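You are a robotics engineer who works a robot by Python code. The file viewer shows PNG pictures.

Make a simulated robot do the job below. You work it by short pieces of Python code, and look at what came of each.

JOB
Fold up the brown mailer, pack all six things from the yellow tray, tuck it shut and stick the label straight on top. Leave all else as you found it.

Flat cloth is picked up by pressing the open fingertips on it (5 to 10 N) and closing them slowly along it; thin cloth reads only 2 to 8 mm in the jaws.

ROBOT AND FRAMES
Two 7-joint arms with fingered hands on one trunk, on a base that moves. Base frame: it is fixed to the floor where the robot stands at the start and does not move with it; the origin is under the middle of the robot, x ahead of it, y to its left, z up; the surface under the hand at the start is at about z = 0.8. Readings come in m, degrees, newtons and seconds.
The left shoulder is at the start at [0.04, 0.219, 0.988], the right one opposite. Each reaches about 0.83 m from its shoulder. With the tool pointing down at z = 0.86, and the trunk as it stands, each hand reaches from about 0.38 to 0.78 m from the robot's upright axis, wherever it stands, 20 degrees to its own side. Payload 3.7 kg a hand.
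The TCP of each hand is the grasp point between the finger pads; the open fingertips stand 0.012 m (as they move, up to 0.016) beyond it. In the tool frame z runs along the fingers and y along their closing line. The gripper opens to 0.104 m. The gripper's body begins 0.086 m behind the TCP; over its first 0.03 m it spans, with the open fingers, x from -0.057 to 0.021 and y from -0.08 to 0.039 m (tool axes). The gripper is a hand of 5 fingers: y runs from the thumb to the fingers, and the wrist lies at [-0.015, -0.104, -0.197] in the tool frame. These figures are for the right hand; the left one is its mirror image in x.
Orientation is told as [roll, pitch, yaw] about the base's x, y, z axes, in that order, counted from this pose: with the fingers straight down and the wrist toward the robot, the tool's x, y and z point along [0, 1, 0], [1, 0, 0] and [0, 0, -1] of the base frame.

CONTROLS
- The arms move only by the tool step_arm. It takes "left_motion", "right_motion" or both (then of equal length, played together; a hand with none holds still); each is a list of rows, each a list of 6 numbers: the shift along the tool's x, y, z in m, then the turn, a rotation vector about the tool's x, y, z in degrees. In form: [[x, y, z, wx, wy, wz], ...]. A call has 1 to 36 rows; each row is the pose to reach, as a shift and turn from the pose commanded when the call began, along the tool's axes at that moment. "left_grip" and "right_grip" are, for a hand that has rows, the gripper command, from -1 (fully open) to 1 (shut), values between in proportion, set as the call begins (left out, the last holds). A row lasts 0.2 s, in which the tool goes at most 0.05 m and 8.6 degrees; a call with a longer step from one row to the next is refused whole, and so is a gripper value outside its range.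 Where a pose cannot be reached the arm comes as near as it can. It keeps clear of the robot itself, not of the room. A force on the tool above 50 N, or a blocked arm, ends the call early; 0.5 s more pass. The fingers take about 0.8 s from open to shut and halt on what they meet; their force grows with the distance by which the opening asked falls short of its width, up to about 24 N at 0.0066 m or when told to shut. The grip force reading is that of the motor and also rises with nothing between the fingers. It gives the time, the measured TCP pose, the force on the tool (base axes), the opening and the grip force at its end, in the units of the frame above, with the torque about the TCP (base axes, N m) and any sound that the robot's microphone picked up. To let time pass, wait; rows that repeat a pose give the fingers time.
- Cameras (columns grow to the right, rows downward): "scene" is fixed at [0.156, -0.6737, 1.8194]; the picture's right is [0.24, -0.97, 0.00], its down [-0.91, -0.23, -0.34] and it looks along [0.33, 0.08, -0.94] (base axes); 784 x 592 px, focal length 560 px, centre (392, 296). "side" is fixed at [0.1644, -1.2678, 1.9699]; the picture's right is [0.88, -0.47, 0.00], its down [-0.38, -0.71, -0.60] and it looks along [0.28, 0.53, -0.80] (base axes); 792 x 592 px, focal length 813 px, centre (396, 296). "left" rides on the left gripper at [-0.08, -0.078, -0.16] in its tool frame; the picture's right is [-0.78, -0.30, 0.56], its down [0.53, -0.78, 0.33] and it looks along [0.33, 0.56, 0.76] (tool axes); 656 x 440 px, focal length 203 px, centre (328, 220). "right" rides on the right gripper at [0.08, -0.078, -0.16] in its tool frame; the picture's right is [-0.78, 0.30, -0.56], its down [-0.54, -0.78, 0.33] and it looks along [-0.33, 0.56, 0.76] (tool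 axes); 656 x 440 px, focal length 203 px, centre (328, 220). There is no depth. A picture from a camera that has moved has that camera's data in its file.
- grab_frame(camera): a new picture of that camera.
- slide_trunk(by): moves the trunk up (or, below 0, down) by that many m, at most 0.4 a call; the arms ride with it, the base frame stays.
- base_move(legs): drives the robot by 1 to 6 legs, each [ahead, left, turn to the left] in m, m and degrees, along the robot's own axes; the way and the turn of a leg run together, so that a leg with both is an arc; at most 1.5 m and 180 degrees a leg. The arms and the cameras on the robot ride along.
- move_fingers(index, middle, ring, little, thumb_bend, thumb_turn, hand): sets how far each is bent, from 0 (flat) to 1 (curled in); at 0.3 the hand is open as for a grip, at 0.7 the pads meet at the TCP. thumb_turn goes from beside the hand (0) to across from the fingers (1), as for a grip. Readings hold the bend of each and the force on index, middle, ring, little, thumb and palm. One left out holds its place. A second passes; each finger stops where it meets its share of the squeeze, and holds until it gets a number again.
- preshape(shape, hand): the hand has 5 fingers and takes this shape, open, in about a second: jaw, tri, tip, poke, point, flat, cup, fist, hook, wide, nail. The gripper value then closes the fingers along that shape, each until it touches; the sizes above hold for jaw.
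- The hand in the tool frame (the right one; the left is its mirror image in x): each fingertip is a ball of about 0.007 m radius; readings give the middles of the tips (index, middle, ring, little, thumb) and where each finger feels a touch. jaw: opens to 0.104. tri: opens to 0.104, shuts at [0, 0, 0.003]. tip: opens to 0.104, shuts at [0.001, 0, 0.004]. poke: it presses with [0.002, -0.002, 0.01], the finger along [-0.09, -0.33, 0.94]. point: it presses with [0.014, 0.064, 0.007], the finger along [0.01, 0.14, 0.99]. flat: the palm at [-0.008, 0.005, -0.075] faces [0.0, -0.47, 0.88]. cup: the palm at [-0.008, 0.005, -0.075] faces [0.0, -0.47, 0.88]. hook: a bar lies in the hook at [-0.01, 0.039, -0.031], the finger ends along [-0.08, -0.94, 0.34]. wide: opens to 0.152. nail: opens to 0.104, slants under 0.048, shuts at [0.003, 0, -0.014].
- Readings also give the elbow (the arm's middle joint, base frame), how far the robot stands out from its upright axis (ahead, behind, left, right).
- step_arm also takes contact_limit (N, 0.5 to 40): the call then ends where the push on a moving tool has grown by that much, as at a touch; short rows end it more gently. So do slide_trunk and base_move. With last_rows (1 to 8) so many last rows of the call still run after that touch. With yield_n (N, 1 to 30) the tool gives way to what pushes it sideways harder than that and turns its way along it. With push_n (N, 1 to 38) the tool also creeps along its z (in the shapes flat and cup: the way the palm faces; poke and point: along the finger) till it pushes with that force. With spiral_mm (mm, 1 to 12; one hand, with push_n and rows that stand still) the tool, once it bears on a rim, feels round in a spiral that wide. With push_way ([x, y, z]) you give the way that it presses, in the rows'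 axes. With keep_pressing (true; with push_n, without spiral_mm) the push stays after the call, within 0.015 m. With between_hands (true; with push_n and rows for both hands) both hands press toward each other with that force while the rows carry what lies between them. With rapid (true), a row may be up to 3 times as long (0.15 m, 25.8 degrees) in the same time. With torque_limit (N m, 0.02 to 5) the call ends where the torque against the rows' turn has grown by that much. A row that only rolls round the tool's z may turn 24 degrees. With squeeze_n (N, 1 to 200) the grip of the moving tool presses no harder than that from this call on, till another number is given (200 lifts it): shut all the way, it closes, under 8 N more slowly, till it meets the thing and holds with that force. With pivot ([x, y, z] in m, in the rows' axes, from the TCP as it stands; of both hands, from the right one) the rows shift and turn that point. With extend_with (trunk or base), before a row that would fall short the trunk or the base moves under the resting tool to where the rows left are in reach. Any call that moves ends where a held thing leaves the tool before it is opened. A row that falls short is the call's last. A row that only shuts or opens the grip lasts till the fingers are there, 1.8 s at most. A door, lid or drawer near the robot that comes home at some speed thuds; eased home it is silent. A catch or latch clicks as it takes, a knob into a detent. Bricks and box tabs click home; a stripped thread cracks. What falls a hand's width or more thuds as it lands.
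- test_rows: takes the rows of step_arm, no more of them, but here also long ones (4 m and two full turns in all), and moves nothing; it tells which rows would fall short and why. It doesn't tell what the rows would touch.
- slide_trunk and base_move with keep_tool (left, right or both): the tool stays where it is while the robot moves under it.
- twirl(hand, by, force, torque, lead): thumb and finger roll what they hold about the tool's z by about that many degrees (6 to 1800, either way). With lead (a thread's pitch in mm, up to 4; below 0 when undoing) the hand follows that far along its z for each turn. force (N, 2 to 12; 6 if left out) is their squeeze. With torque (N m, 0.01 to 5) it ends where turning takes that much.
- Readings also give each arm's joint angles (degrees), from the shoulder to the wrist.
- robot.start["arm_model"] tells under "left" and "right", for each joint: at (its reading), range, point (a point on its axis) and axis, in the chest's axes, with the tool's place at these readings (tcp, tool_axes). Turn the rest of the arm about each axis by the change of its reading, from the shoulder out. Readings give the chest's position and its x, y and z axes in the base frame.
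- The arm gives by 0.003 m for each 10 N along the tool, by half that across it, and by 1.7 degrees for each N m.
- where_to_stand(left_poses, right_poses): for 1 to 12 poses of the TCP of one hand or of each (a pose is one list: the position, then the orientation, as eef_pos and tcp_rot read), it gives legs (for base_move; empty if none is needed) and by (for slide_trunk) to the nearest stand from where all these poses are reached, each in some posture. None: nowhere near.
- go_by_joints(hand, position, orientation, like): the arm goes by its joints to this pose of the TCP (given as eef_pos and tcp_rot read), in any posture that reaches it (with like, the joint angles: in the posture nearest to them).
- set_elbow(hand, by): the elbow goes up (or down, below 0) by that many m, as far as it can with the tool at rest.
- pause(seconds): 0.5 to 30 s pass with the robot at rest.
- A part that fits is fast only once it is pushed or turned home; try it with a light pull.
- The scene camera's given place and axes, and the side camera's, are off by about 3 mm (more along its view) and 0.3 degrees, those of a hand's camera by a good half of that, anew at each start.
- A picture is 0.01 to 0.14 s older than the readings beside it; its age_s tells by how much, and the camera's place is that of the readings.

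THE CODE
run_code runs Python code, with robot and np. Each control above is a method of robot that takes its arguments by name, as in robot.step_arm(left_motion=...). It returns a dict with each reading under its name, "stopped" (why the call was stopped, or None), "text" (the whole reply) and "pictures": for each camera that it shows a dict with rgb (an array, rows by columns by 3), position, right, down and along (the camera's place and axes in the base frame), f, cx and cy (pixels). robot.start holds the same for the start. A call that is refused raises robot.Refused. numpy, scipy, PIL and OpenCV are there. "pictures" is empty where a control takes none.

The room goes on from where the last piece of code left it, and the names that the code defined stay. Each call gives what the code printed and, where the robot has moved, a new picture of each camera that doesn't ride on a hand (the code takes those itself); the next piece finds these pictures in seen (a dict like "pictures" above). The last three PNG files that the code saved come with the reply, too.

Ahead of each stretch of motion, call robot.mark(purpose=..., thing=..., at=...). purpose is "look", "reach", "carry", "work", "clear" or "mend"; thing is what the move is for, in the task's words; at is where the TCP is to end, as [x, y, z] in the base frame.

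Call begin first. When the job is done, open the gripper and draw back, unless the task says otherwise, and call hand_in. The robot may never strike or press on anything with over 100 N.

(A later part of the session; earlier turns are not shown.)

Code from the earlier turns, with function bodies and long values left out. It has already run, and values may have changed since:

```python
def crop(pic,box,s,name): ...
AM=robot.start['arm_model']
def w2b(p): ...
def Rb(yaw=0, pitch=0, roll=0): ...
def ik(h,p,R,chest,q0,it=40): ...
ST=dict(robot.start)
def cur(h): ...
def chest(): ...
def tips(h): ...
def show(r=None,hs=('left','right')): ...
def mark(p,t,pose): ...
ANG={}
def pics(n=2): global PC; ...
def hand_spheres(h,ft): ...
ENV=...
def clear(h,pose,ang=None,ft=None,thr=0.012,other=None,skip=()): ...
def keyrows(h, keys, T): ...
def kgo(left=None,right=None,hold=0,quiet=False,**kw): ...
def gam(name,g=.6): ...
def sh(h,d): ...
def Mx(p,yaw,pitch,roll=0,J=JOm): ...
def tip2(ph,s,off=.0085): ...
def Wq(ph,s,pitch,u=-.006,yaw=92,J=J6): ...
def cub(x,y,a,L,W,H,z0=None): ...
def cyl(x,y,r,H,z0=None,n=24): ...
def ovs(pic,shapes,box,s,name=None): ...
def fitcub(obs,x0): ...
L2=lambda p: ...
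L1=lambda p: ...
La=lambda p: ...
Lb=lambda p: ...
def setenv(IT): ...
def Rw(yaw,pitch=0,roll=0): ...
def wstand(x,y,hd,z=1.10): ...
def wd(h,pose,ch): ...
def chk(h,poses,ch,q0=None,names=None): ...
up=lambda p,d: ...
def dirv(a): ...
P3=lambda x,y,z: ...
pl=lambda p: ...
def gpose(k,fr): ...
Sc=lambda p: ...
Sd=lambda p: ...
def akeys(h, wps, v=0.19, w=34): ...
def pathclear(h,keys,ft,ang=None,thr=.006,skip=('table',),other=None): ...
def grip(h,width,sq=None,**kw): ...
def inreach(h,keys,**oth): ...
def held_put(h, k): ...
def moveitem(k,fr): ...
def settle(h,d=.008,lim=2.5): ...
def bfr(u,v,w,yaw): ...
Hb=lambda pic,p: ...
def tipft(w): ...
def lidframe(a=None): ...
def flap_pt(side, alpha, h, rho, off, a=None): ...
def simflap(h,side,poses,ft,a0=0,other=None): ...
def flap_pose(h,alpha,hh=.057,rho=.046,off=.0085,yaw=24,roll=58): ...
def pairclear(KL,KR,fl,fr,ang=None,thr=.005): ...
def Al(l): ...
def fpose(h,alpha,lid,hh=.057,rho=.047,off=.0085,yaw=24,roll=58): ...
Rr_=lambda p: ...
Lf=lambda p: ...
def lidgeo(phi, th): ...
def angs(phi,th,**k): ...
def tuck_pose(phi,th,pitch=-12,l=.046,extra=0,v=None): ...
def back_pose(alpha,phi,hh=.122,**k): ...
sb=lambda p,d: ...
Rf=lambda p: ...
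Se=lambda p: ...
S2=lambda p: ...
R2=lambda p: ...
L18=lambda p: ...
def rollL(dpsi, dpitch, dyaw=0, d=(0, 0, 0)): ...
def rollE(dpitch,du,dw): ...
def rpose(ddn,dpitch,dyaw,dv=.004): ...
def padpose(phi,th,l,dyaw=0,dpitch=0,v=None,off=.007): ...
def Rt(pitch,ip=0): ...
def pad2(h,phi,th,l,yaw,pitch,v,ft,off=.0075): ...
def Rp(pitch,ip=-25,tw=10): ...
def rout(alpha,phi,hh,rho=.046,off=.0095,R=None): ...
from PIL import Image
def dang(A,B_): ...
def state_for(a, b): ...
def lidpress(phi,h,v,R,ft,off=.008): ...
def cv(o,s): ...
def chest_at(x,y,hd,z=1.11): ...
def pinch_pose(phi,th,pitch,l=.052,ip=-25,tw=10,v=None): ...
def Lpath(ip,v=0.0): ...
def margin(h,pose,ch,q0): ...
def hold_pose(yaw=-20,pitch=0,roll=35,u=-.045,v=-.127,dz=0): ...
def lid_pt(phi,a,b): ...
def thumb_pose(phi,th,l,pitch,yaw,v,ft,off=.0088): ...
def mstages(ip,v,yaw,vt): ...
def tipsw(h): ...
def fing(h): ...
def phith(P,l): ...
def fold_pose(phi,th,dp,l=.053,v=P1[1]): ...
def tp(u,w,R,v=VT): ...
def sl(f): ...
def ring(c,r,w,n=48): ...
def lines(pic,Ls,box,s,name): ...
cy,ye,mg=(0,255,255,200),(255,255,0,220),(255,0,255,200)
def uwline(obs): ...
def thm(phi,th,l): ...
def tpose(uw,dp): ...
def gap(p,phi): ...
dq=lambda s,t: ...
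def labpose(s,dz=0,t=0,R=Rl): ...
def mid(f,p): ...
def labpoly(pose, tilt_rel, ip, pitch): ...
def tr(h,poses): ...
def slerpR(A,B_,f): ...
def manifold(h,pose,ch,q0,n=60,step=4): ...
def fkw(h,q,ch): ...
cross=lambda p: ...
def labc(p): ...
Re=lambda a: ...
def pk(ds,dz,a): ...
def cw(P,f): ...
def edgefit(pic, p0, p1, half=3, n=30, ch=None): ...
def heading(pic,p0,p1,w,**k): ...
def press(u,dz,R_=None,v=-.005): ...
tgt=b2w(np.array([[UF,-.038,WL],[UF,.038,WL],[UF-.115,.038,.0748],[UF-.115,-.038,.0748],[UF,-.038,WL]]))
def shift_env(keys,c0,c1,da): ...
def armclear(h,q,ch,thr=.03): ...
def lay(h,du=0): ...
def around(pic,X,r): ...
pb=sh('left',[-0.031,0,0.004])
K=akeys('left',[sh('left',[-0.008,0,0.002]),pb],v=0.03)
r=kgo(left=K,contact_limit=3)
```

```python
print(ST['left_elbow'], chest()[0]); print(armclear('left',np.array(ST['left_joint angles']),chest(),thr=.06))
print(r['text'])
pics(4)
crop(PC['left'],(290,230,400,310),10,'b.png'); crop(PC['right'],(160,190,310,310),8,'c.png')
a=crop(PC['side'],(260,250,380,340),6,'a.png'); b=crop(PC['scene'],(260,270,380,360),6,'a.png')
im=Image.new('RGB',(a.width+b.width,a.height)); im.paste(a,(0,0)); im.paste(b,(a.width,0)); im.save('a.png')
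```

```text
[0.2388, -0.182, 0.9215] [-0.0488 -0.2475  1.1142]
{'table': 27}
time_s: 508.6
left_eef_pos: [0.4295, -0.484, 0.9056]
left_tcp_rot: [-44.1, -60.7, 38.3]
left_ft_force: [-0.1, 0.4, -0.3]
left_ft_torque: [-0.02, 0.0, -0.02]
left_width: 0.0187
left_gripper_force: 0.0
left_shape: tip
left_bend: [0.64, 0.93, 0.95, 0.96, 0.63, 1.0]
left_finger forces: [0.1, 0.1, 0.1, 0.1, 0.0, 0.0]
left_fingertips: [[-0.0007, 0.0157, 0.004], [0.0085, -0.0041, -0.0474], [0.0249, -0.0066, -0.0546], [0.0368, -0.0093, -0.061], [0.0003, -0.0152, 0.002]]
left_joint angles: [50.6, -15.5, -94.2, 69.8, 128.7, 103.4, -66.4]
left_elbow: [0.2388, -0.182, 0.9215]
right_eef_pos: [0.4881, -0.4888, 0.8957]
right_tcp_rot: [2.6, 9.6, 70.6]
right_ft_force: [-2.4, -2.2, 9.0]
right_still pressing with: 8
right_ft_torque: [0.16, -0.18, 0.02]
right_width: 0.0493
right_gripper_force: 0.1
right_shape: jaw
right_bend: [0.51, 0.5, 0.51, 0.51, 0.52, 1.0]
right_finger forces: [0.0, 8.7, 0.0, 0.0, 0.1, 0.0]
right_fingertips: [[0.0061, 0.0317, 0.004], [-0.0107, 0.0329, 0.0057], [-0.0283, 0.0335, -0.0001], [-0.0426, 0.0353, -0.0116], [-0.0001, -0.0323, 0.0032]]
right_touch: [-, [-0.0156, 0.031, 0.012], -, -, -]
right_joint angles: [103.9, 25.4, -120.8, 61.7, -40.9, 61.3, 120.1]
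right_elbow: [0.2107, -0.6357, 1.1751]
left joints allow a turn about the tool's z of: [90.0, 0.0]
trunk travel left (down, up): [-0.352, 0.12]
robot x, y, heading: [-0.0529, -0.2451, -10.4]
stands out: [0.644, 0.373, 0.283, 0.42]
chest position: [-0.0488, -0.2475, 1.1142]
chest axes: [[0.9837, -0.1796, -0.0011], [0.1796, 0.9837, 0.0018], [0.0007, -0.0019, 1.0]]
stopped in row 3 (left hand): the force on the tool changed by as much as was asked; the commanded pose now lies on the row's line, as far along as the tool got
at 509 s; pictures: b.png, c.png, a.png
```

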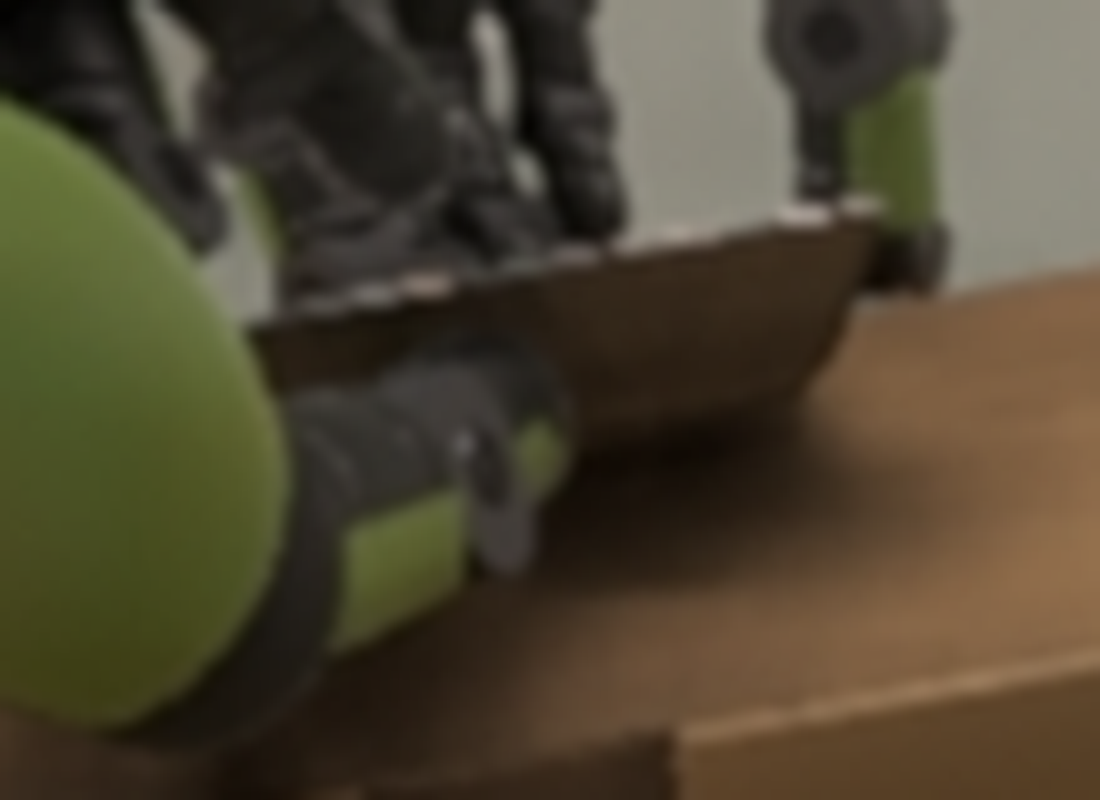

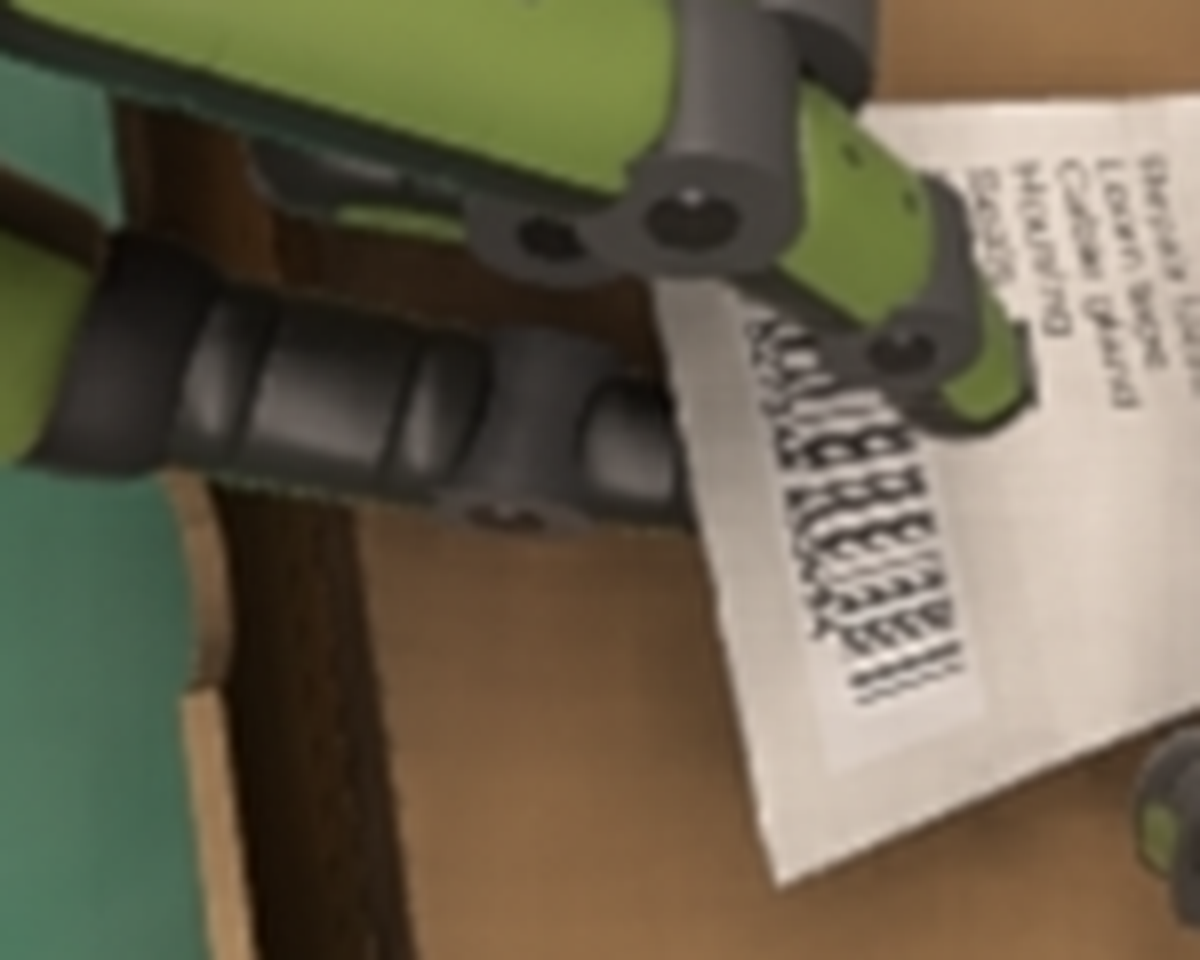

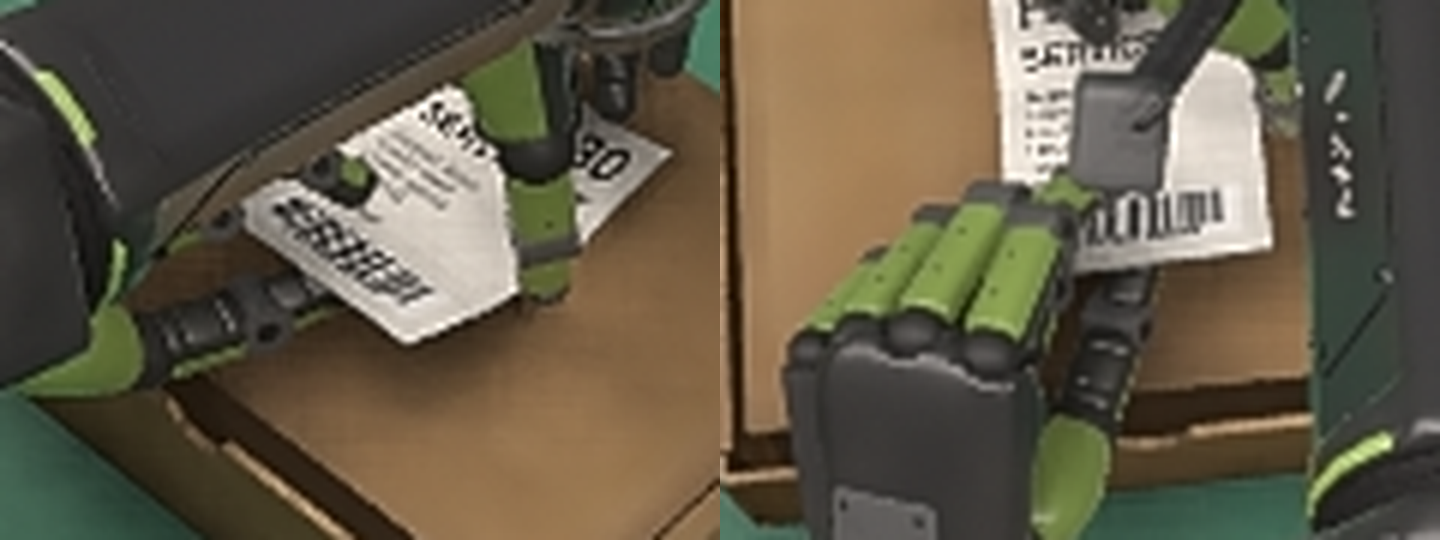

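```python
def fing(h):
    t=ST.get(h+'_touch') if (h+'_touch') in r else None
    print(h,'bend',ST[h+'_bend'],'touch',None if t is None else [None if not isinstance(x,(list,tuple)) else np.round(w2b(cur(h)[0]+cur(h)[1]@np.array(x)),4).tolist() for x in t],'\n  tips',np.round(tips(h),4).tolist())
r=kgo(left=[(0.4,sh('left',[-0.006,0,-0.0005]))],hold=2); show(None,('right',)); fing('left')
pics(2)
lines(PC['right'],[(tgt,cy)],(150,100,450,350),4,'c.png'); lines(PC['left'],[(tgt,cy)],(240,170,440,330),5,'b.png')
```

```text
stopped: None | t 510.0 | [('left_mean force', [-0.01, 0.17, 0.01]), ('right_mean force', [-1.57, -1.73, 7.66])]
   ["left joints allow a turn about the tool's z of: [90.0, 0.0]"]
left tcp_b [-0.0401  0.0035  0.1015] rpy_b [-44.1 -60.7  17.9] F_b [-0.4 -0.  -0.3] w 0.0166 ff [0.0, 0.0, 0.1, 0.0, 0.1, 0.0] q [ 48. -16. -92.  70. 125. 102. -68.]
right tcp_b [ 0.0189 -0.0209  0.0918] rpy_b [ 2.7  9.6 50.4] F_b [-2.6 -0.9  7. ] w 0.0501 ff [0.0, 7.7, 0.0, 0.1, 0.0, 0.0] q [ 104.   25. -121.   62.  -41.   61.  120.]
left bend [0.64, 0.93, 0.95, 0.96, 0.64, 1.0] touch None 
  tips [[-0.0298, 0.0034, 0.114], [-0.0773, 0.0326, 0.1117], [-0.0785, 0.0499, 0.1065], [-0.0807, 0.0628, 0.1023], [-0.0445, -0.0005, 0.0863]]
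at 510 s; pictures: scene, side, c.png, b.png
```

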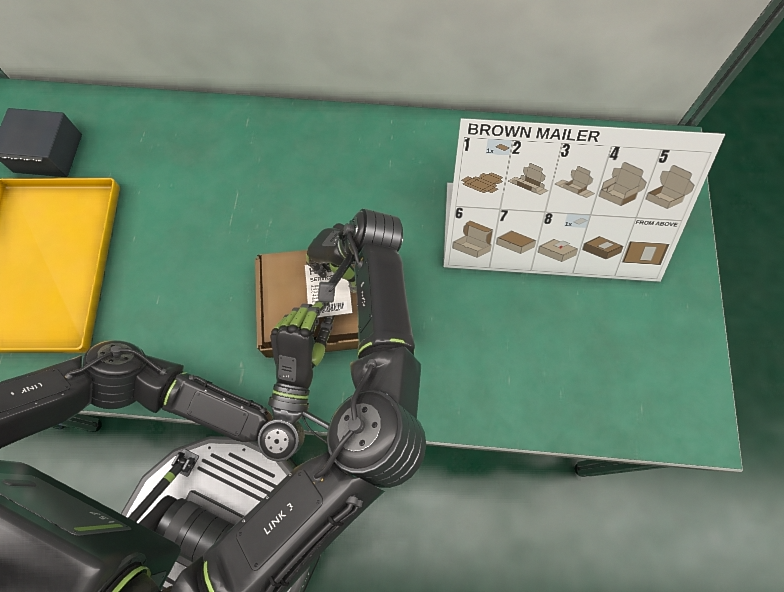

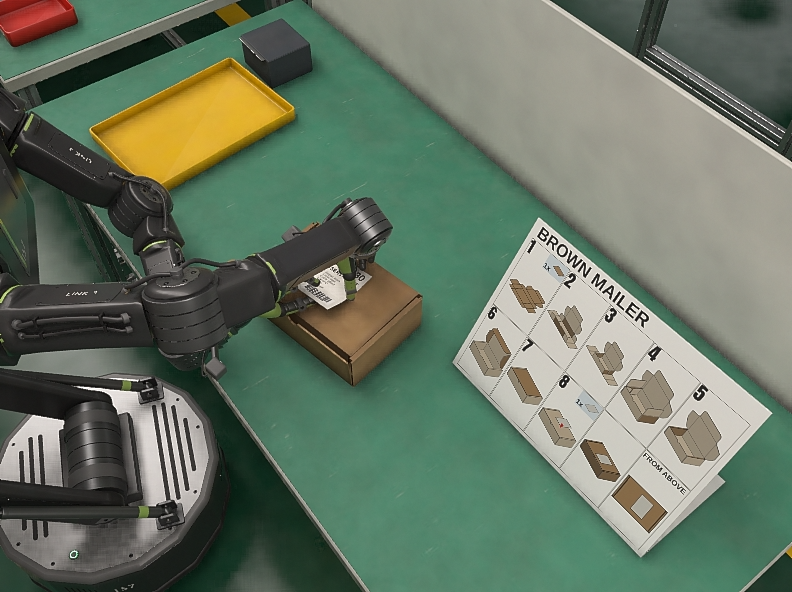

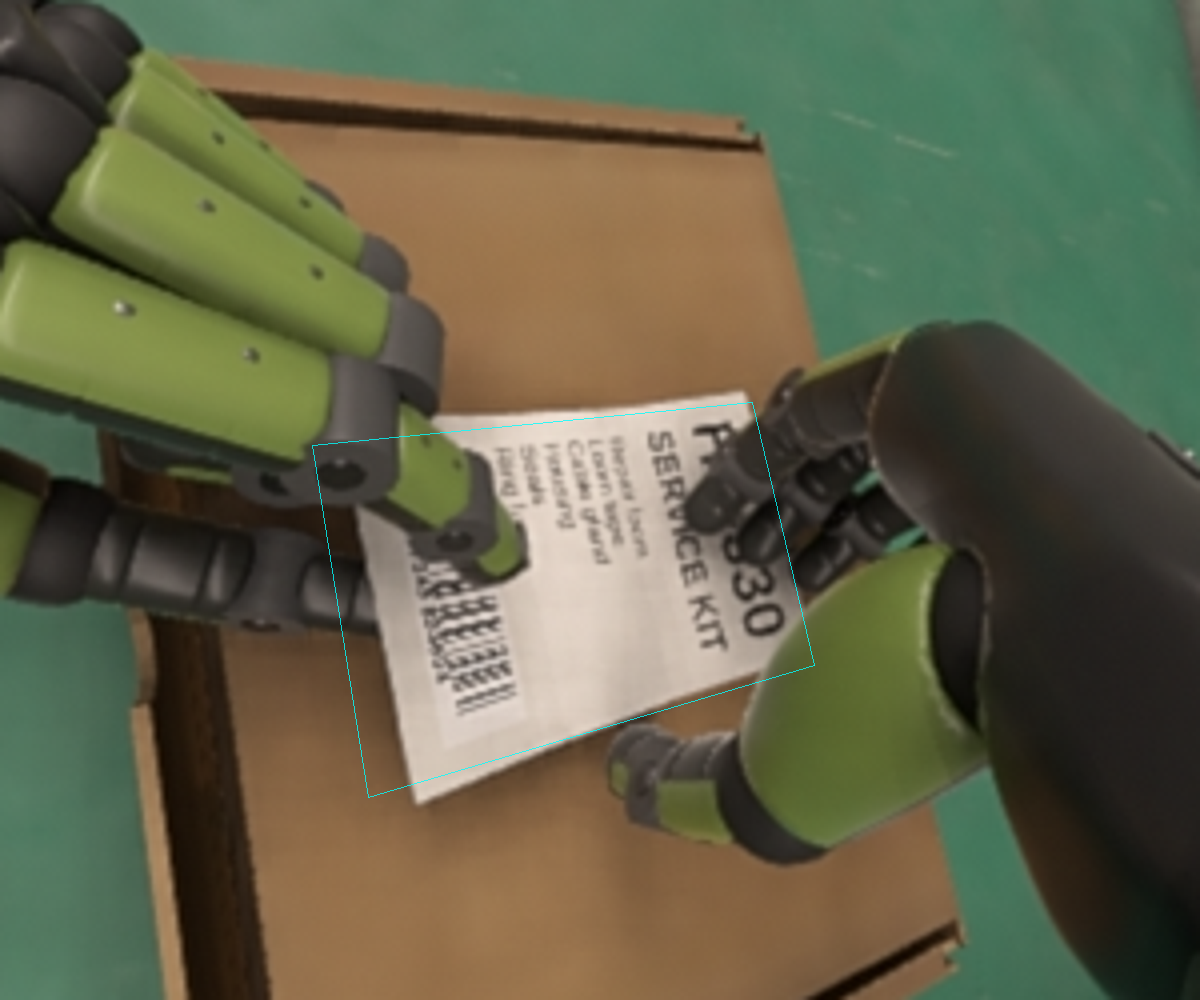

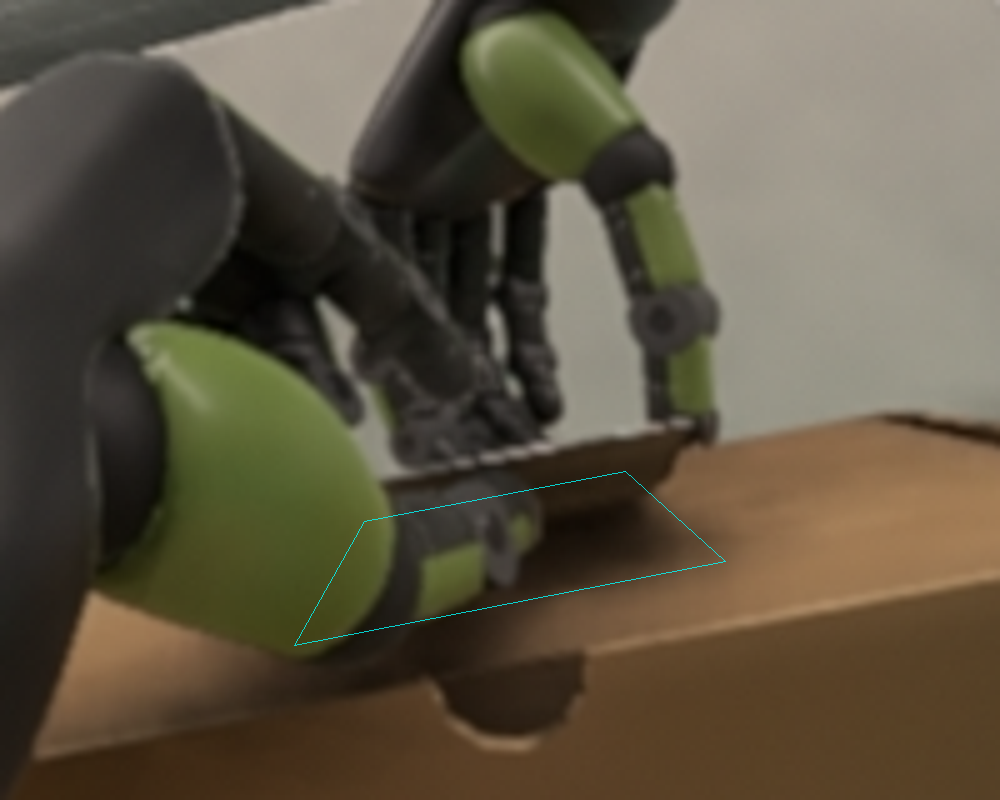

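```python
ch=chest(); q0=np.array(ST['left_joint angles'],float)
def track(h,poses,q0,ch):
    q=np.array(q0,float); out=[]
    for p in poses:
        q,e,ps=ik(h,*p,ch,q); out.append((q.copy(),e,ps[3]))
    return out
rg=np.array(AM['left']['range'])
res=[]
ft=np.array(ST['left_fingertips']); 
for yaw in range(-120,91,15):
  for pitch in (-40,-25,-10,5,20):
    for roll in (-30,-15,0,15,30):
        R=Rb(yaw,pitch,roll)
        ms=[]
        for P in ([0.275,-0.04,0.818],[0.252,-0.085,0.818]):
            pose=(np.array(P),R)
            if wd('left',pose,ch)<0.22: ms.append((-99,None)); break
            ms.append(margin('left',pose,ch,q0))
        m=min(x[0] for x in ms)
        if m>10: res.append((round(m,1),yaw,pitch,roll,round(dang(R,cur('left')[1])),np.round(ms[0][1]).tolist()))
res.sort(key=lambda x:x[4])
for x in res[:25]: print(x)
print(len(res))
crop(PC['side'],(70,30,330,220),4,'a.png'); crop(PC['scene'],(0,90,200,400),3,'b.png')
```

```text
(np.float64(13.8), 60, -40, -15, 60, [-23.0, 2.0, -35.0, 130.0, 88.0, 100.0, -93.0])
(np.float64(14.0), 60, -40, 0, 66, [-20.0, -3.0, -32.0, 128.0, 86.0, 99.0, -110.0])
(np.float64(11.7), 60, -40, 15, 74, [-18.0, -7.0, -30.0, 125.0, 84.0, 99.0, -126.0])
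(np.float64(14.1), -75, -40, 30, 88, [70.0, 100.0, -125.0, 122.0, 20.0, 40.0, -6.0])
(np.float64(13.0), -30, 20, -30, 103, [-34.0, 117.0, -7.0, 124.0, 143.0, -23.0, -23.0])
(np.float64(13.1), -105, -25, 15, 115, [101.0, 93.0, -134.0, 115.0, 151.0, -53.0, -124.0])
(np.float64(15.8), -120, -10, 15, 131, [-42.0, 93.0, 15.0, 120.0, 133.0, -53.0, -112.0])
7
at 510 s; pictures: a.png, b.png
```

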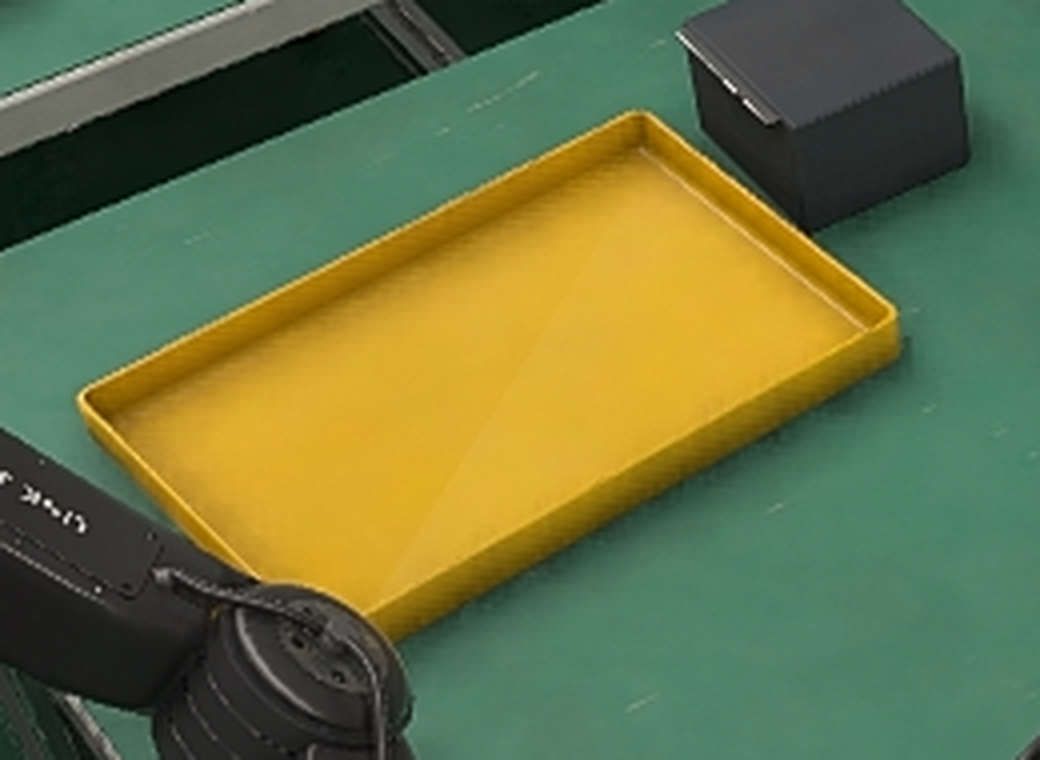

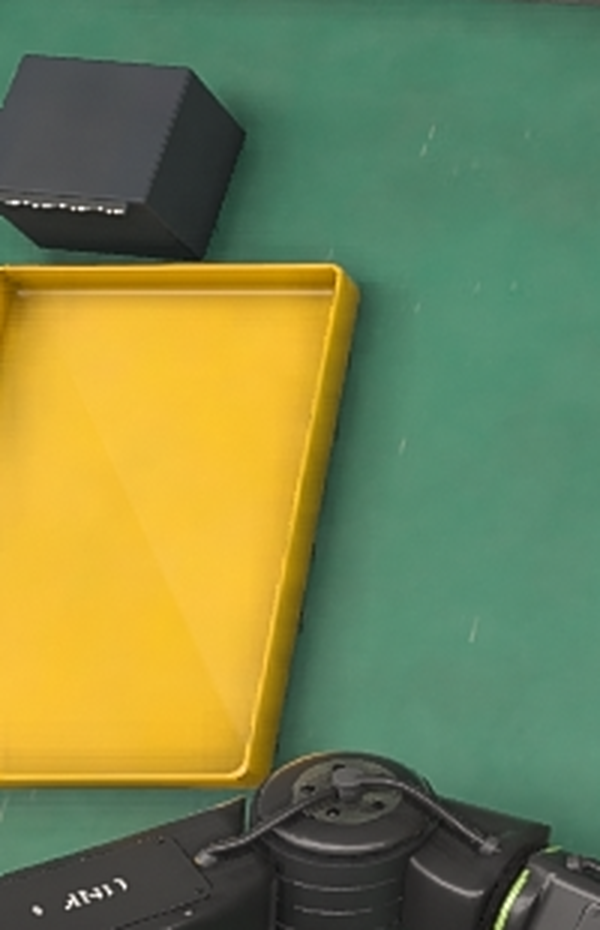

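```python
TC=np.array([0.407,0.0975]); TC0=np.array([0.383,0.060])
def evalpath(wps,h='left',verbose=False,v=.19,w=34):
    K=akeys(h,wps,v=v,w=w); P=keyrows(h,K,K[-1][0]); T=track(h,P,np.array(ST[h+'_joint angles'],float),chest()); rg=np.array(AM[h]['range'])
    e=max(t[1] for t in T); m=min(np.minimum(t[0]-rg[:,0],rg[:,1]-t[0]).min() for t in T[3:]); 
    ac=[min(list(armclear(h,t[0],chest(),thr=.2).values())+[200]) for t in T]
    if verbose:
        for p,t,a in zip(P,T,ac): print(np.round(p[0],3),np.round(t[0]),round(t[1],4),np.round(t[2],3),a)
    return K,P,e,m,min(ac[4:]),T[-1][0]
pA=sh('left',[-0.022,0,0.004]); Rc=cur('left')[1]
out=[]
for yaw in (-30,-10,10,30,50,70):
  for pitch in (-35,-20,-5):
    for roll in (-30,-15,0):
      for zz in (1.0,1.06):
        Re=Rb(yaw,pitch,roll)
        pB=(pA[0]+[0.0,0.015,0.07],slerpR(Rc,Re,.15))
        pC=(np.array([0.42,-0.25,zz]),slerpR(Rc,Re,.6))
        pD=(np.array([TC[0],TC[1]-.03,0.93]),Re); pE=(np.array([TC[0],TC[1],0.82]),Re)
        try: K,P,e,m,ac,qe=evalpath([(pA,'v',.05),pB,pC,pD,pE])
        except Exception as ex: continue
        out.append((round(e,4),round(m),ac,yaw,pitch,roll,zz,np.round(qe).tolist()))
out.sort(key=lambda x:(x[0]>.002,-min(x[1],x[2]/3)))
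for x in out[:20]: print(x)
```

```text
(np.float64(0.0003), 2, -32, 70, -5, -15, 1.0, [13.0, -12.0, 29.0, 128.0, 142.0, 91.0, -142.0])
(np.float64(0.0004), 2, -33, 50, -5, -15, 1.0, [14.0, -12.0, 39.0, 131.0, 162.0, 88.0, -166.0])
(np.float64(0.0002), 2, -41, 50, -35, 0, 1.0, [-9.0, 21.0, -5.0, 128.0, 133.0, 87.0, -117.0])
(np.float64(0.0002), 2, -41, 50, -20, 0, 1.06, [1.0, -3.0, 16.0, 130.0, 142.0, 82.0, -149.0])
(np.float64(0.0007), 2, -43, 70, -20, -30, 1.06, [-7.0, 3.0, 10.0, 130.0, 138.0, 81.0, -101.0])
(np.float64(0.0002), 2, -44, 50, -35, 0, 1.06, [-10.0, 16.0, -2.0, 128.0, 131.0, 83.0, -120.0])
(np.float64(0.0002), 2, -45, 50, -20, 0, 1.0, [0.0, 2.0, 13.0, 130.0, 143.0, 86.0, -145.0])
(np.float64(0.0002), 2, -45, 70, -20, -30, 1.0, [-8.0, 8.0, 7.0, 130.0, 139.0, 85.0, -97.0])
(np.float64(0.0189), 2, 28, -30, -35, -30, 1.0, [122.0, 115.0, -145.0, 102.0, 162.0, -29.0, -71.0])
(np.float64(0.0308), 2, 39, -30, -35, 0, 1.0, [44.0, 101.0, -93.0, 111.0, 70.0, 30.0, 6.0])
(np.float64(0.0388), 2, 16, -10, -35, -30, 1.0, [105.0, 109.0, -145.0, 113.0, 81.0, 20.0, 18.0])
(np.float64(0.053), 2, 14, 10, -35, -30, 1.0, [17.0, 96.0, -75.0, 125.0, 129.0, 58.0, -11.0])
(np.float64(0.0708), 2, -5, 10, -35, -15, 1.0, [-59.0, 128.0, -19.0, 129.0, 145.0, 86.0, -1.0])
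(np.float64(0.0593), 2, -12, -10, -35, 0, 1.0, [0.0, 102.0, -58.0, 124.0, 121.0, 48.0, -33.0])
(np.float64(0.0373), 2, -15, 50, -5, -30, 1.06, [24.0, -21.0, 50.0, 132.0, 162.0, 85.0, -170.0])
(np.float64(0.0242), 2, -18, -30, -35, -15, 1.0, [37.0, 99.0, -86.0, 105.0, 57.0, 34.0, 34.0])
(np.float64(0.0285), 2, -18, 30, -35, 0, 1.0, [-24.0, 44.0, -3.0, 133.0, 150.0, 74.0, -104.0])
(np.float64(0.0317), 2, -20, 30, -35, 0, 1.06, [-24.0, 45.0, -3.0, 133.0, 150.0, 75.0, -103.0])
(np.float64(0.118), 2, -23, 10, -35, -30, 1.06, [-51.0, 51.0, 22.0, 125.0, 149.0, 26.0, -61.0])
(np.float64(0.0829), 2, -24, 30, -20, -30, 1.06, [12.0, -21.0, 37.0, 134.0, 162.0, 73.0, -170.0])
at 510 s; pictures: none, as the robot has not moved
```

```python
rg=np.array(AM['left']['range']); ch=chest()
def mg(q): return np.minimum(q-rg[:,0],rg[:,1]-q).min()
# 1) the way up by rows
cands=[]
for dy in (0.04,0.08,0.12):
  for dz in (0.10,0.14,0.18):
    for dx in (0,0.04):
      for f in (0,.2,.4):
        Rm=slerpR(Rc,Rb(20,-35,-20),f)
        pB=(pA[0]+[0,0.008,0.045],slerpR(Rc,Rm,.3)); pC=(pA[0]+[dx,dy,dz],Rm)
        K,P,e,m,ac,qe=evalpath([(pA,'v',.05),pB,pC])
        cands.append((round(e,4),round(m),ac,dx,dy,dz,f,np.round(qe).tolist(),np.round(fkw('left',qe,ch)[1][3],3).tolist()))
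for c in sorted(cands,key=lambda c:(c[0]>.002,-c[2]))[:25]: print(c)
# 2) postures over the tray
F=[]
for yaw in (-60,-45,-30,-15,0,15):
  for pitch in (-25,-10,0):
    pose=(np.array([TC[0],TC[1],0.82]),Rb(yaw,pitch,0))
    for seed in ([60,70,-90,100,60,30,0],[60,70,-90,100,-100,-30,120],[100,30,-90,100,-100,90,-100],[40,90,-70,110,100,40,-30]):
        m,q=margin('left',pose,ch,np.array(seed,float))
        if m>8: F.append((round(m),yaw,pitch,np.round(q).tolist(),np.round(fkw('left',q,ch)[1][3],2).tolist(),wd('left',pose,ch)))
for x in F: print(x)
```

```text
(np.float64(0.0002), 6, 74, 0.04, 0.04, 0.1, 0.4, [56.0, -14.0, -76.0, 88.0, 136.0, 108.0, -88.0], [0.263, -0.177, 0.948])
(np.float64(0.0001), 7, 74, 0.04, 0.04, 0.14, 0.2, [60.0, -12.0, -77.0, 91.0, 135.0, 107.0, -91.0], [0.277, -0.172, 0.964])
(np.float64(0.0001), 6, 74, 0.04, 0.04, 0.14, 0.4, [60.0, -15.0, -73.0, 90.0, 138.0, 109.0, -93.0], [0.27, -0.185, 0.967])
(np.float64(0.0001), 7, 74, 0.04, 0.04, 0.18, 0.2, [63.0, -14.0, -73.0, 92.0, 137.0, 107.0, -95.0], [0.283, -0.18, 0.983])
(np.float64(0.0001), 5, 74, 0.04, 0.04, 0.18, 0.4, [64.0, -17.0, -69.0, 90.0, 139.0, 110.0, -98.0], [0.276, -0.194, 0.987])
(np.float64(0.0002), 7, 73, 0.04, 0.04, 0.1, 0, [57.0, -9.0, -84.0, 89.0, 130.0, 104.0, -83.0], [0.275, -0.153, 0.946])
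(np.float64(0.0002), 7, 73, 0.04, 0.04, 0.1, 0.2, [56.0, -11.0, -80.0, 89.0, 133.0, 106.0, -86.0], [0.269, -0.164, 0.946])
(np.float64(0.0001), 7, 73, 0.04, 0.04, 0.14, 0, [60.0, -10.0, -81.0, 92.0, 132.0, 104.0, -88.0], [0.283, -0.158, 0.963])
(np.float64(0.0001), 7, 73, 0.04, 0.04, 0.18, 0, [64.0, -11.0, -77.0, 93.0, 134.0, 105.0, -92.0], [0.289, -0.165, 0.981])
(np.float64(0.0001), 2, 72, 0, 0.04, 0.18, 0.2, [62.0, -16.0, -76.0, 96.0, 134.0, 113.0, -98.0], [0.274, -0.191, 0.978])
(np.float64(0.0002), 2, 72, 0, 0.04, 0.18, 0.4, [59.0, -20.0, -69.0, 95.0, 132.0, 113.0, -103.0], [0.255, -0.209, 0.969])
(np.float64(0.0001), 2, 71, 0, 0.04, 0.14, 0.4, [56.0, -18.0, -74.0, 94.0, 132.0, 113.0, -98.0], [0.253, -0.196, 0.952])
(np.float64(0.0001), 5, 71, 0, 0.04, 0.18, 0, [63.0, -13.0, -80.0, 98.0, 131.0, 110.0, -96.0], [0.281, -0.177, 0.976])
(np.float64(0.0001), 5, 70, 0, 0.04, 0.14, 0, [59.0, -12.0, -84.0, 96.0, 129.0, 110.0, -91.0], [0.274, -0.168, 0.957])
(np.float64(0.0001), 3, 70, 0, 0.04, 0.14, 0.2, [58.0, -14.0, -80.0, 95.0, 132.0, 112.0, -93.0], [0.267, -0.181, 0.958])
(np.float64(0.0001), 2, 69, 0, 0.04, 0.1, 0.4, [54.0, -16.0, -78.0, 92.0, 132.0, 113.0, -91.0], [0.251, -0.185, 0.939])
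(np.float64(0.0001), 6, 69, 0.04, 0.12, 0.18, 0, [63.0, 3.0, -77.0, 111.0, 135.0, 108.0, -96.0], [0.308, -0.094, 0.971])
(np.float64(0.0001), 4, 69, 0.04, 0.12, 0.18, 0.2, [62.0, -1.0, -73.0, 110.0, 138.0, 111.0, -99.0], [0.304, -0.111, 0.97])
(np.float64(0.0002), 2, 69, 0.04, 0.12, 0.18, 0.4, [60.0, -5.0, -67.0, 109.0, 139.0, 113.0, -104.0], [0.294, -0.131, 0.964])
(np.float64(0.0001), 5, 68, 0, 0.04, 0.1, 0, [55.0, -11.0, -87.0, 93.0, 127.0, 110.0, -86.0], [0.266, -0.161, 0.94])
(np.float64(0.0001), 3, 68, 0, 0.04, 0.1, 0.2, [55.0, -13.0, -83.0, 93.0, 130.0, 112.0, -89.0], [0.26, -0.173, 0.94])
(np.float64(0.0001), 2, 68, 0, 0.12, 0.18, 0, [60.0, -1.0, -79.0, 116.0, 130.0, 113.0, -101.0], [0.299, -0.11, 0.96])
(np.float64(0.0001), 2, 68, 0, 0.12, 0.18, 0.2, [56.0, -5.0, -72.0, 115.0, 129.0, 113.0, -107.0], [0.281, -0.132, 0.943])
(np.float64(0.0001), 4, 67, 0.04, 0.08, 0.14, 0.4, [59.0, -9.0, -73.0, 100.0, 138.0, 111.0, -96.0], [0.283, -0.151, 0.958])
(np.float64(0.0001), 2, 67, 0, 0.08, 0.18, 0.2, [59.0, -11.0, -74.0, 106.0, 130.0, 113.0, -103.0], [0.278, -0.162, 0.958])
(52, -60, -25, [62.0, 94.0, -95.0, 92.0, -7.0, 44.0, 71.0], [0.08, 0.28, 1.11], 0.453)
(27, -60, -25, [-39.0, 115.0, -23.0, 92.0, -137.0, -53.0, -145.0], [0.17, 0.23, 1.2], 0.453)
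(52, -60, -25, [62.0, 94.0, -95.0, 92.0, -7.0, 44.0, 71.0], [0.08, 0.28, 1.11], 0.453)
(46, -60, -10, [12.0, 96.0, -41.0, 98.0, -32.0, 39.0, 97.0], [0.1, 0.27, 1.14], 0.432)
(46, -60, -10, [78.0, 94.0, -101.0, 98.0, -42.0, 42.0, 104.0], [0.09, 0.27, 1.11], 0.432)
(46, -60, -10, [12.0, 96.0, -40.0, 98.0, -32.0, 39.0, 97.0], [0.1, 0.27, 1.14], 0.432)
(44, -60, 0, [73.0, 91.0, -91.0, 100.0, -61.0, 47.0, 123.0], [0.1, 0.27, 1.11], 0.423)
(44, -60, 0, [-22.0, 82.0, 12.0, 100.0, -71.0, 55.0, 128.0], [0.09, 0.27, 1.07], 0.423)
(41, -45, -25, [42.0, 99.0, -81.0, 103.0, 14.0, 27.0, 58.0], [0.07, 0.28, 1.14], 0.411)
(41, -45, -25, [17.0, 101.0, -60.0, 103.0, 26.0, 28.0, 48.0], [0.08, 0.27, 1.16], 0.411)
(37, -45, -10, [-12.0, 110.0, -31.0, 107.0, 11.0, 19.0, 71.0], [0.12, 0.25, 1.21], 0.398)
(37, -45, -10, [65.0, 98.0, -91.0, 107.0, -52.0, 27.0, 123.0], [0.07, 0.28, 1.12], 0.398)
(37, -45, -10, [72.0, 98.0, -97.0, 107.0, 126.0, -28.0, -56.0], [0.06, 0.28, 1.12], 0.398)
(37, -45, 0, [29.0, 96.0, -52.0, 107.0, 111.0, -34.0, -36.0], [0.09, 0.27, 1.13], 0.396)
(37, -45, 0, [-16.0, 110.0, -21.0, 107.0, -35.0, 19.0, 119.0], [0.13, 0.25, 1.21], 0.396)
(37, -45, 0, [48.0, 95.0, -69.0, 107.0, 108.0, -36.0, -35.0], [0.09, 0.27, 1.12], 0.396)
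(30, -30, -25, [41.0, 102.0, -83.0, 114.0, 66.0, 14.0, 13.0], [0.06, 0.28, 1.15], 0.369)
(30, -30, -25, [83.0, 104.0, -117.0, 114.0, 18.0, 7.0, 55.0], [0.03, 0.28, 1.11], 0.369)
(26, -30, -25, [70.0, 103.0, -107.0, 114.0, -138.0, -8.0, -146.0], [0.04, 0.28, 1.13], 0.369)
(30, -30, -25, [32.0, 103.0, -76.0, 114.0, 70.0, 16.0, 10.0], [0.06, 0.27, 1.16], 0.369)
(29, -30, -10, [58.0, 100.0, -87.0, 115.0, 91.0, -16.0, -10.0], [0.06, 0.28, 1.13], 0.364)
(29, -30, -10, [3.0, 107.0, -43.0, 115.0, -13.0, 2.0, 102.0], [0.1, 0.26, 1.19], 0.364)
(29, -30, -10, [10.0, 105.0, -47.0, 115.0, 114.0, -4.0, -26.0], [0.09, 0.27, 1.18], 0.364)
(31, -30, 0, [65.0, 96.0, -87.0, 113.0, 85.0, -33.0, -2.0], [0.07, 0.28, 1.12], 0.37)
(31, -30, 0, [-17.0, 115.0, -24.0, 113.0, 115.0, -6.0, -16.0], [0.14, 0.24, 1.23], 0.37)
(21, -15, -25, [65.0, 103.0, -105.0, 123.0, 143.0, 19.0, -61.0], [0.04, 0.28, 1.13], 0.329)
(21, -15, -25, [90.0, 106.0, -125.0, 123.0, -20.0, -16.0, 97.0], [0.02, 0.28, 1.1], 0.329)
(21, -15, -25, [28.0, 103.0, -74.0, 123.0, 131.0, 25.0, -44.0], [0.07, 0.27, 1.16], 0.329)
(22, -15, -10, [-22.0, 121.0, -31.0, 122.0, 142.0, 22.0, -31.0], [0.15, 0.22, 1.25], 0.333)
(22, -15, -10, [3.0, 107.0, -43.0, 122.0, 4.0, -16.0, 95.0], [0.1, 0.26, 1.19], 0.333)
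(22, -15, -10, [89.0, 102.0, -114.0, 122.0, -134.0, 27.0, -140.0], [0.04, 0.28, 1.11], 0.333)
(22, -15, -10, [-22.0, 121.0, -31.0, 122.0, 142.0, 22.0, -31.0], [0.15, 0.22, 1.25], 0.333)
(25, -15, 0, [-1.0, 105.0, -31.0, 119.0, 56.0, -23.0, 48.0], [0.1, 0.26, 1.19], 0.346)
(25, -15, 0, [53.0, 97.0, -76.0, 119.0, -118.0, 35.0, -147.0], [0.08, 0.28, 1.13], 0.346)
(17, -15, 0, [-29.0, 130.0, -25.0, 119.0, 147.0, 13.0, -26.0], [0.18, 0.19, 1.28], 0.346)
(14, 0, -25, [-17.0, 107.0, -37.0, 130.0, 150.0, 50.0, -46.0], [0.12, 0.26, 1.19], 0.297)
(14, 0, -25, [7.0, 101.0, -55.0, 130.0, -27.0, -46.0, 124.0], [0.09, 0.27, 1.16], 0.297)
(14, 0, -25, [-17.0, 107.0, -37.0, 130.0, 150.0, 50.0, -45.0], [0.12, 0.26, 1.19], 0.297)
(10, 0, -10, [-38.0, 137.0, -26.0, 127.0, 154.0, 41.0, -16.0], [0.22, 0.15, 1.28], 0.308)
(17, 0, -10, [-49.0, 71.0, 32.0, 127.0, 32.0, -48.0, 53.0], [0.03, 0.27, 1.04], 0.308)
(13, 0, -10, [111.0, 102.0, -134.0, 127.0, -151.0, 44.0, -116.0], [0.04, 0.28, 1.08], 0.308)
(10, 0, -10, [-38.0, 137.0, -26.0, 127.0, 154.0, 41.0, -16.0], [0.22, 0.15, 1.28], 0.308)
(21, 0, 0, [-25.0, 123.0, -20.0, 123.0, 17.0, -24.0, 114.0], [0.17, 0.21, 1.26], 0.327)
(21, 0, 0, [92.0, 95.0, -112.0, 123.0, -133.0, 48.0, -124.0], [0.08, 0.28, 1.11], 0.327)
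(10, 15, -25, [-56.0, 82.0, 19.0, 134.0, -10.0, -63.0, 102.0], [0.07, 0.28, 1.08], 0.278)
(13, 15, -10, [-52.0, 82.0, 28.0, 131.0, 21.0, -61.0, 83.0], [0.07, 0.28, 1.08], 0.293)
(18, 15, 0, [-48.0, 86.0, 28.0, 126.0, 40.0, -61.0, 74.0], [0.09, 0.27, 1.09], 0.315)
(18, 15, 0, [94.0, 92.0, -115.0, 126.0, -140.0, 60.0, -103.0], [0.09, 0.27, 1.11], 0.315)
at 510 s; pictures: none, as the robot has not moved
```

```python
def handdist(pl,fl,pr,fr):
    n1,C1,r1=hand_spheres('left',fl); n2,C2,r2=hand_spheres('right',fr); X=pl[0]+C1@pl[1].T; Y=pr[0]+C2@pr[1].T
    D=np.linalg.norm(X[:,None]-Y[None],axis=2)-r1[:,None]-r2[None]; i,j=np.unravel_index(D.argmin(),D.shape); return round(D.min()*1000),n1[i],n2[j]
def armdist(pl,fl,qr):
    P,ps=fkw('right',qr,chest()); n1,C1,r1=hand_spheres('left',fl); X=pl[0]+C1@pl[1].T
    Y=np.r_[[ps[1]+f*(ps[3]-ps[1]) for f in np.linspace(0,1,8)],[ps[3]+f*(ps[5]-ps[3]) for f in np.linspace(0,1,8)]]
    D=np.linalg.norm(X[:,None]-Y[None],axis=2)-r1[:,None]-.055; return round(D.min()*1000)
fl=ST['left_fingertips']; fr=ST['right_fingertips']; qr=np.array(ST['right_joint angles'])
for dx,dy,dz,f in [(0,.10,.08,0),(0.02,.10,.10,0),(0.02,.12,.12,0),(0.04,.14,.12,0),(0.04,.16,.14,.2),(0.05,.18,.14,0)]:
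    Rm=slerpR(Rc,Rb(20,-35,-20),f)
    pB=(pA[0]+[-0.003,0.02,0.035],slerpR(Rc,Rm,.3)); pC=(pA[0]+[dx,dy,dz],Rm)
    K,P,e,m,ac,qe=evalpath([(pA,'v',.05),pB,pC])
    print((dx,dy,dz,f),round(e,4),round(m),ac,np.round(qe),min(handdist(p,fl,cur('right'),fr) for p in P[4:]),min(armdist(p,fl,qr) for p in P),tr('left',P))
    for yaw,pit,seed in [(-30,-25,[41,102,-83,114,66,14,13]),(-45,-25,[42,99,-81,103,14,27,58]),(-15,-25,[65,103,-105,123,143,19,-61])]:
        pose=(np.array([TC[0],TC[1],0.93]),Rb(yaw,pit,0)); qf,e2,_=ik('left',*pose,ch,seed)
        Q=[qe+(qf-qe)*s for s in np.linspace(0,1,15)]; Ps=[fkw('left',q,ch)[0] for q in Q]; X=np.array([p[0] for p in Ps]); d=(X[-1]-X[0])/np.linalg.norm(X[-1]-X[0]); dev=np.linalg.norm((X-X[0])-np.outer((X-X[0])@d,d),axis=1).max()
        print('    ',yaw,pit,np.round(qf),round(e2,4),'dev',round(dev,3),'zmin',X[:,2].min().round(3),'xmax',X[:,0].max().round(3),'arm',min(min(list(armclear('left',q,ch,thr=.2).values())+[200]) for q in Q),min(handdist(p,fl,cur('right'),fr) for p in Ps),[clear('left',p,ANG,fl,thr=.03) for p in Ps if clear('left',p,ANG,fl,thr=.03)][:2])
print(ENV['disp'])
```

```text
(0, 0.1, 0.08, 0) 0.0001 3 39 [ 54.  -0. -90. 105. 125. 112. -86.] (59, 'indextip', 'palm') 116 every row is in reach
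     -30 -25 [ 25. 119. -59. 121.  52.  14.  41.] 0.0002 dev 0.093 zmin 0.927 xmax 0.49 arm 0 (81, 'thumbtip', 'palm') ["rim0:{'wrist': 22}", "rim0:{'wrist': 3} rim1:{'wrist': 29}"]
     -45 -25 [ 38. 111. -63. 111.  -0.  29.  83.] 0.0 dev 0.112 zmin 0.926 xmax 0.459 arm 13 (82, 'indextip', 'palm') ["rim0:{'wrist': 17}", "rim0:{'wrist': 24}"]
     -15 -25 [ 36. 117. -64. 131. 162.  13. -63.] 0.0 dev 0.15 zmin 0.869 xmax 0.53 arm 22 (78, 'indextip', 'palm') ["rim0:{'thumbtip': 23, 'thumb': 28}"]
(0.02, 0.1, 0.1, 0) 0.0001 5 49 [ 56.   1. -86. 105. 128. 109. -87.] (55, 'indextip', 'palm') 114 every row is in reach
     -30 -25 [ 25. 119. -59. 121.  52.  14.  41.] 0.0002 dev 0.096 zmin 0.929 xmax 0.504 arm 12 (69, 'thumbtip', 'palm') ["rim0:{'wrist': 15}"]
     -45 -25 [ 38. 111. -63. 111.  -0.  29.  83.] 0.0 dev 0.116 zmin 0.929 xmax 0.475 arm 26 (69, 'thumbtip', 'palm') ["rim0:{'wrist': 30}"]
     -15 -25 [ 36. 117. -64. 131. 162.  13. -63.] 0.0 dev 0.147 zmin 0.884 xmax 0.541 arm 33 (69, 'thumbtip', 'palm') []
(0.02, 0.12, 0.12, 0) 0.0001 5 51 [ 57.   3. -85. 110. 129. 110. -90.] (56, 'indextip', 'palm') 111 every row is in reach
     -30 -25 [ 25. 119. -59. 121.  52.  14.  41.] 0.0002 dev 0.094 zmin 0.93 xmax 0.496 arm 27 (87, 'thumbtip', 'palm') []
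     -45 -25 [ 38. 111. -63. 111.  -0.  29.  83.] 0.0 dev 0.122 zmin 0.93 xmax 0.469 arm 40 (87, 'thumbtip', 'palm') []
     -15 -25 [ 36. 117. -64. 131. 162.  13. -63.] 0.0 dev 0.137 zmin 0.898 xmax 0.536 arm 40 (87, 'thumbtip', 'palm') []
(0.04, 0.14, 0.12, 0) 0.0001 6 47 [ 58.   8. -83. 112. 131. 108. -88.] (55, 'indextip', 'thumb') 114 every row is in reach
     -30 -25 [ 25. 119. -59. 121.  52.  14.  41.] 0.0002 dev 0.09 zmin 0.93 xmax 0.503 arm 35 (90, 'thumbtip', 'palm') []
     -45 -25 [ 38. 111. -63. 111.  -0.  29.  83.] 0.0 dev 0.123 zmin 0.93 xmax 0.479 arm 45 (90, 'thumbtip', 'palm') []
     -15 -25 [ 36. 117. -64. 131. 162.  13. -63.] 0.0 dev 0.127 zmin 0.903 xmax 0.538 arm 48 (90, 'thumbtip', 'palm') []
(0.04, 0.16, 0.14, 0.2) 0.0001 3 50 [ 58.   8. -76. 117. 136. 111. -95.] (55, 'indextip', 'palm') 103 every row is in reach
     -30 -25 [ 25. 119. -59. 121.  52.  14.  41.] 0.0002 dev 0.105 zmin 0.93 xmax 0.505 arm 48 (115, 'thumbtip', 'palm') []
     -45 -25 [ 38. 111. -63. 111.  -0.  29.  83.] 0.0 dev 0.145 zmin 0.93 xmax 0.484 arm 51 (115, 'thumbtip', 'palm') []
     -15 -25 [ 36. 117. -64. 131. 162.  13. -63.] 0.0 dev 0.119 zmin 0.918 xmax 0.537 arm 51 (115, 'thumbtip', 'palm') []
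(0.05, 0.18, 0.14, 0) 0.0001 5 46 [ 59.  15. -81. 119. 134. 107. -90.] (56, 'indextip', 'palm') 114 every row is in reach
     -30 -25 [ 25. 119. -59. 121.  52.  14.  41.] 0.0002 dev 0.087 zmin 0.93 xmax 0.497 arm 57 (128, 'thumbtip', 'palm') []
     -45 -25 [ 38. 111. -63. 111.  -0.  29.  83.] 0.0 dev 0.13 zmin 0.93 xmax 0.48 arm 60 (128, 'thumbtip', 'palm') []
     -15 -25 [ 36. 117. -64. 131. 162.  13. -63.] 0.0 dev 0.11 zmin 0.916 xmax 0.53 arm 60 (128, 'thumbtip', 'palm') []
([(np.float64(0.6029033953975456), np.float64(0.14561995968834868)), (np.float64(0.7125063279468967), np.float64(0.16317550515359636)), (np.float64(0.6938436760108676), np.float64(0.2796903343502039)), (np.float64(0.5842407434615164), np.float64(0.2621347888849562))], 0.875)
at 510 s; pictures: scene, side
```

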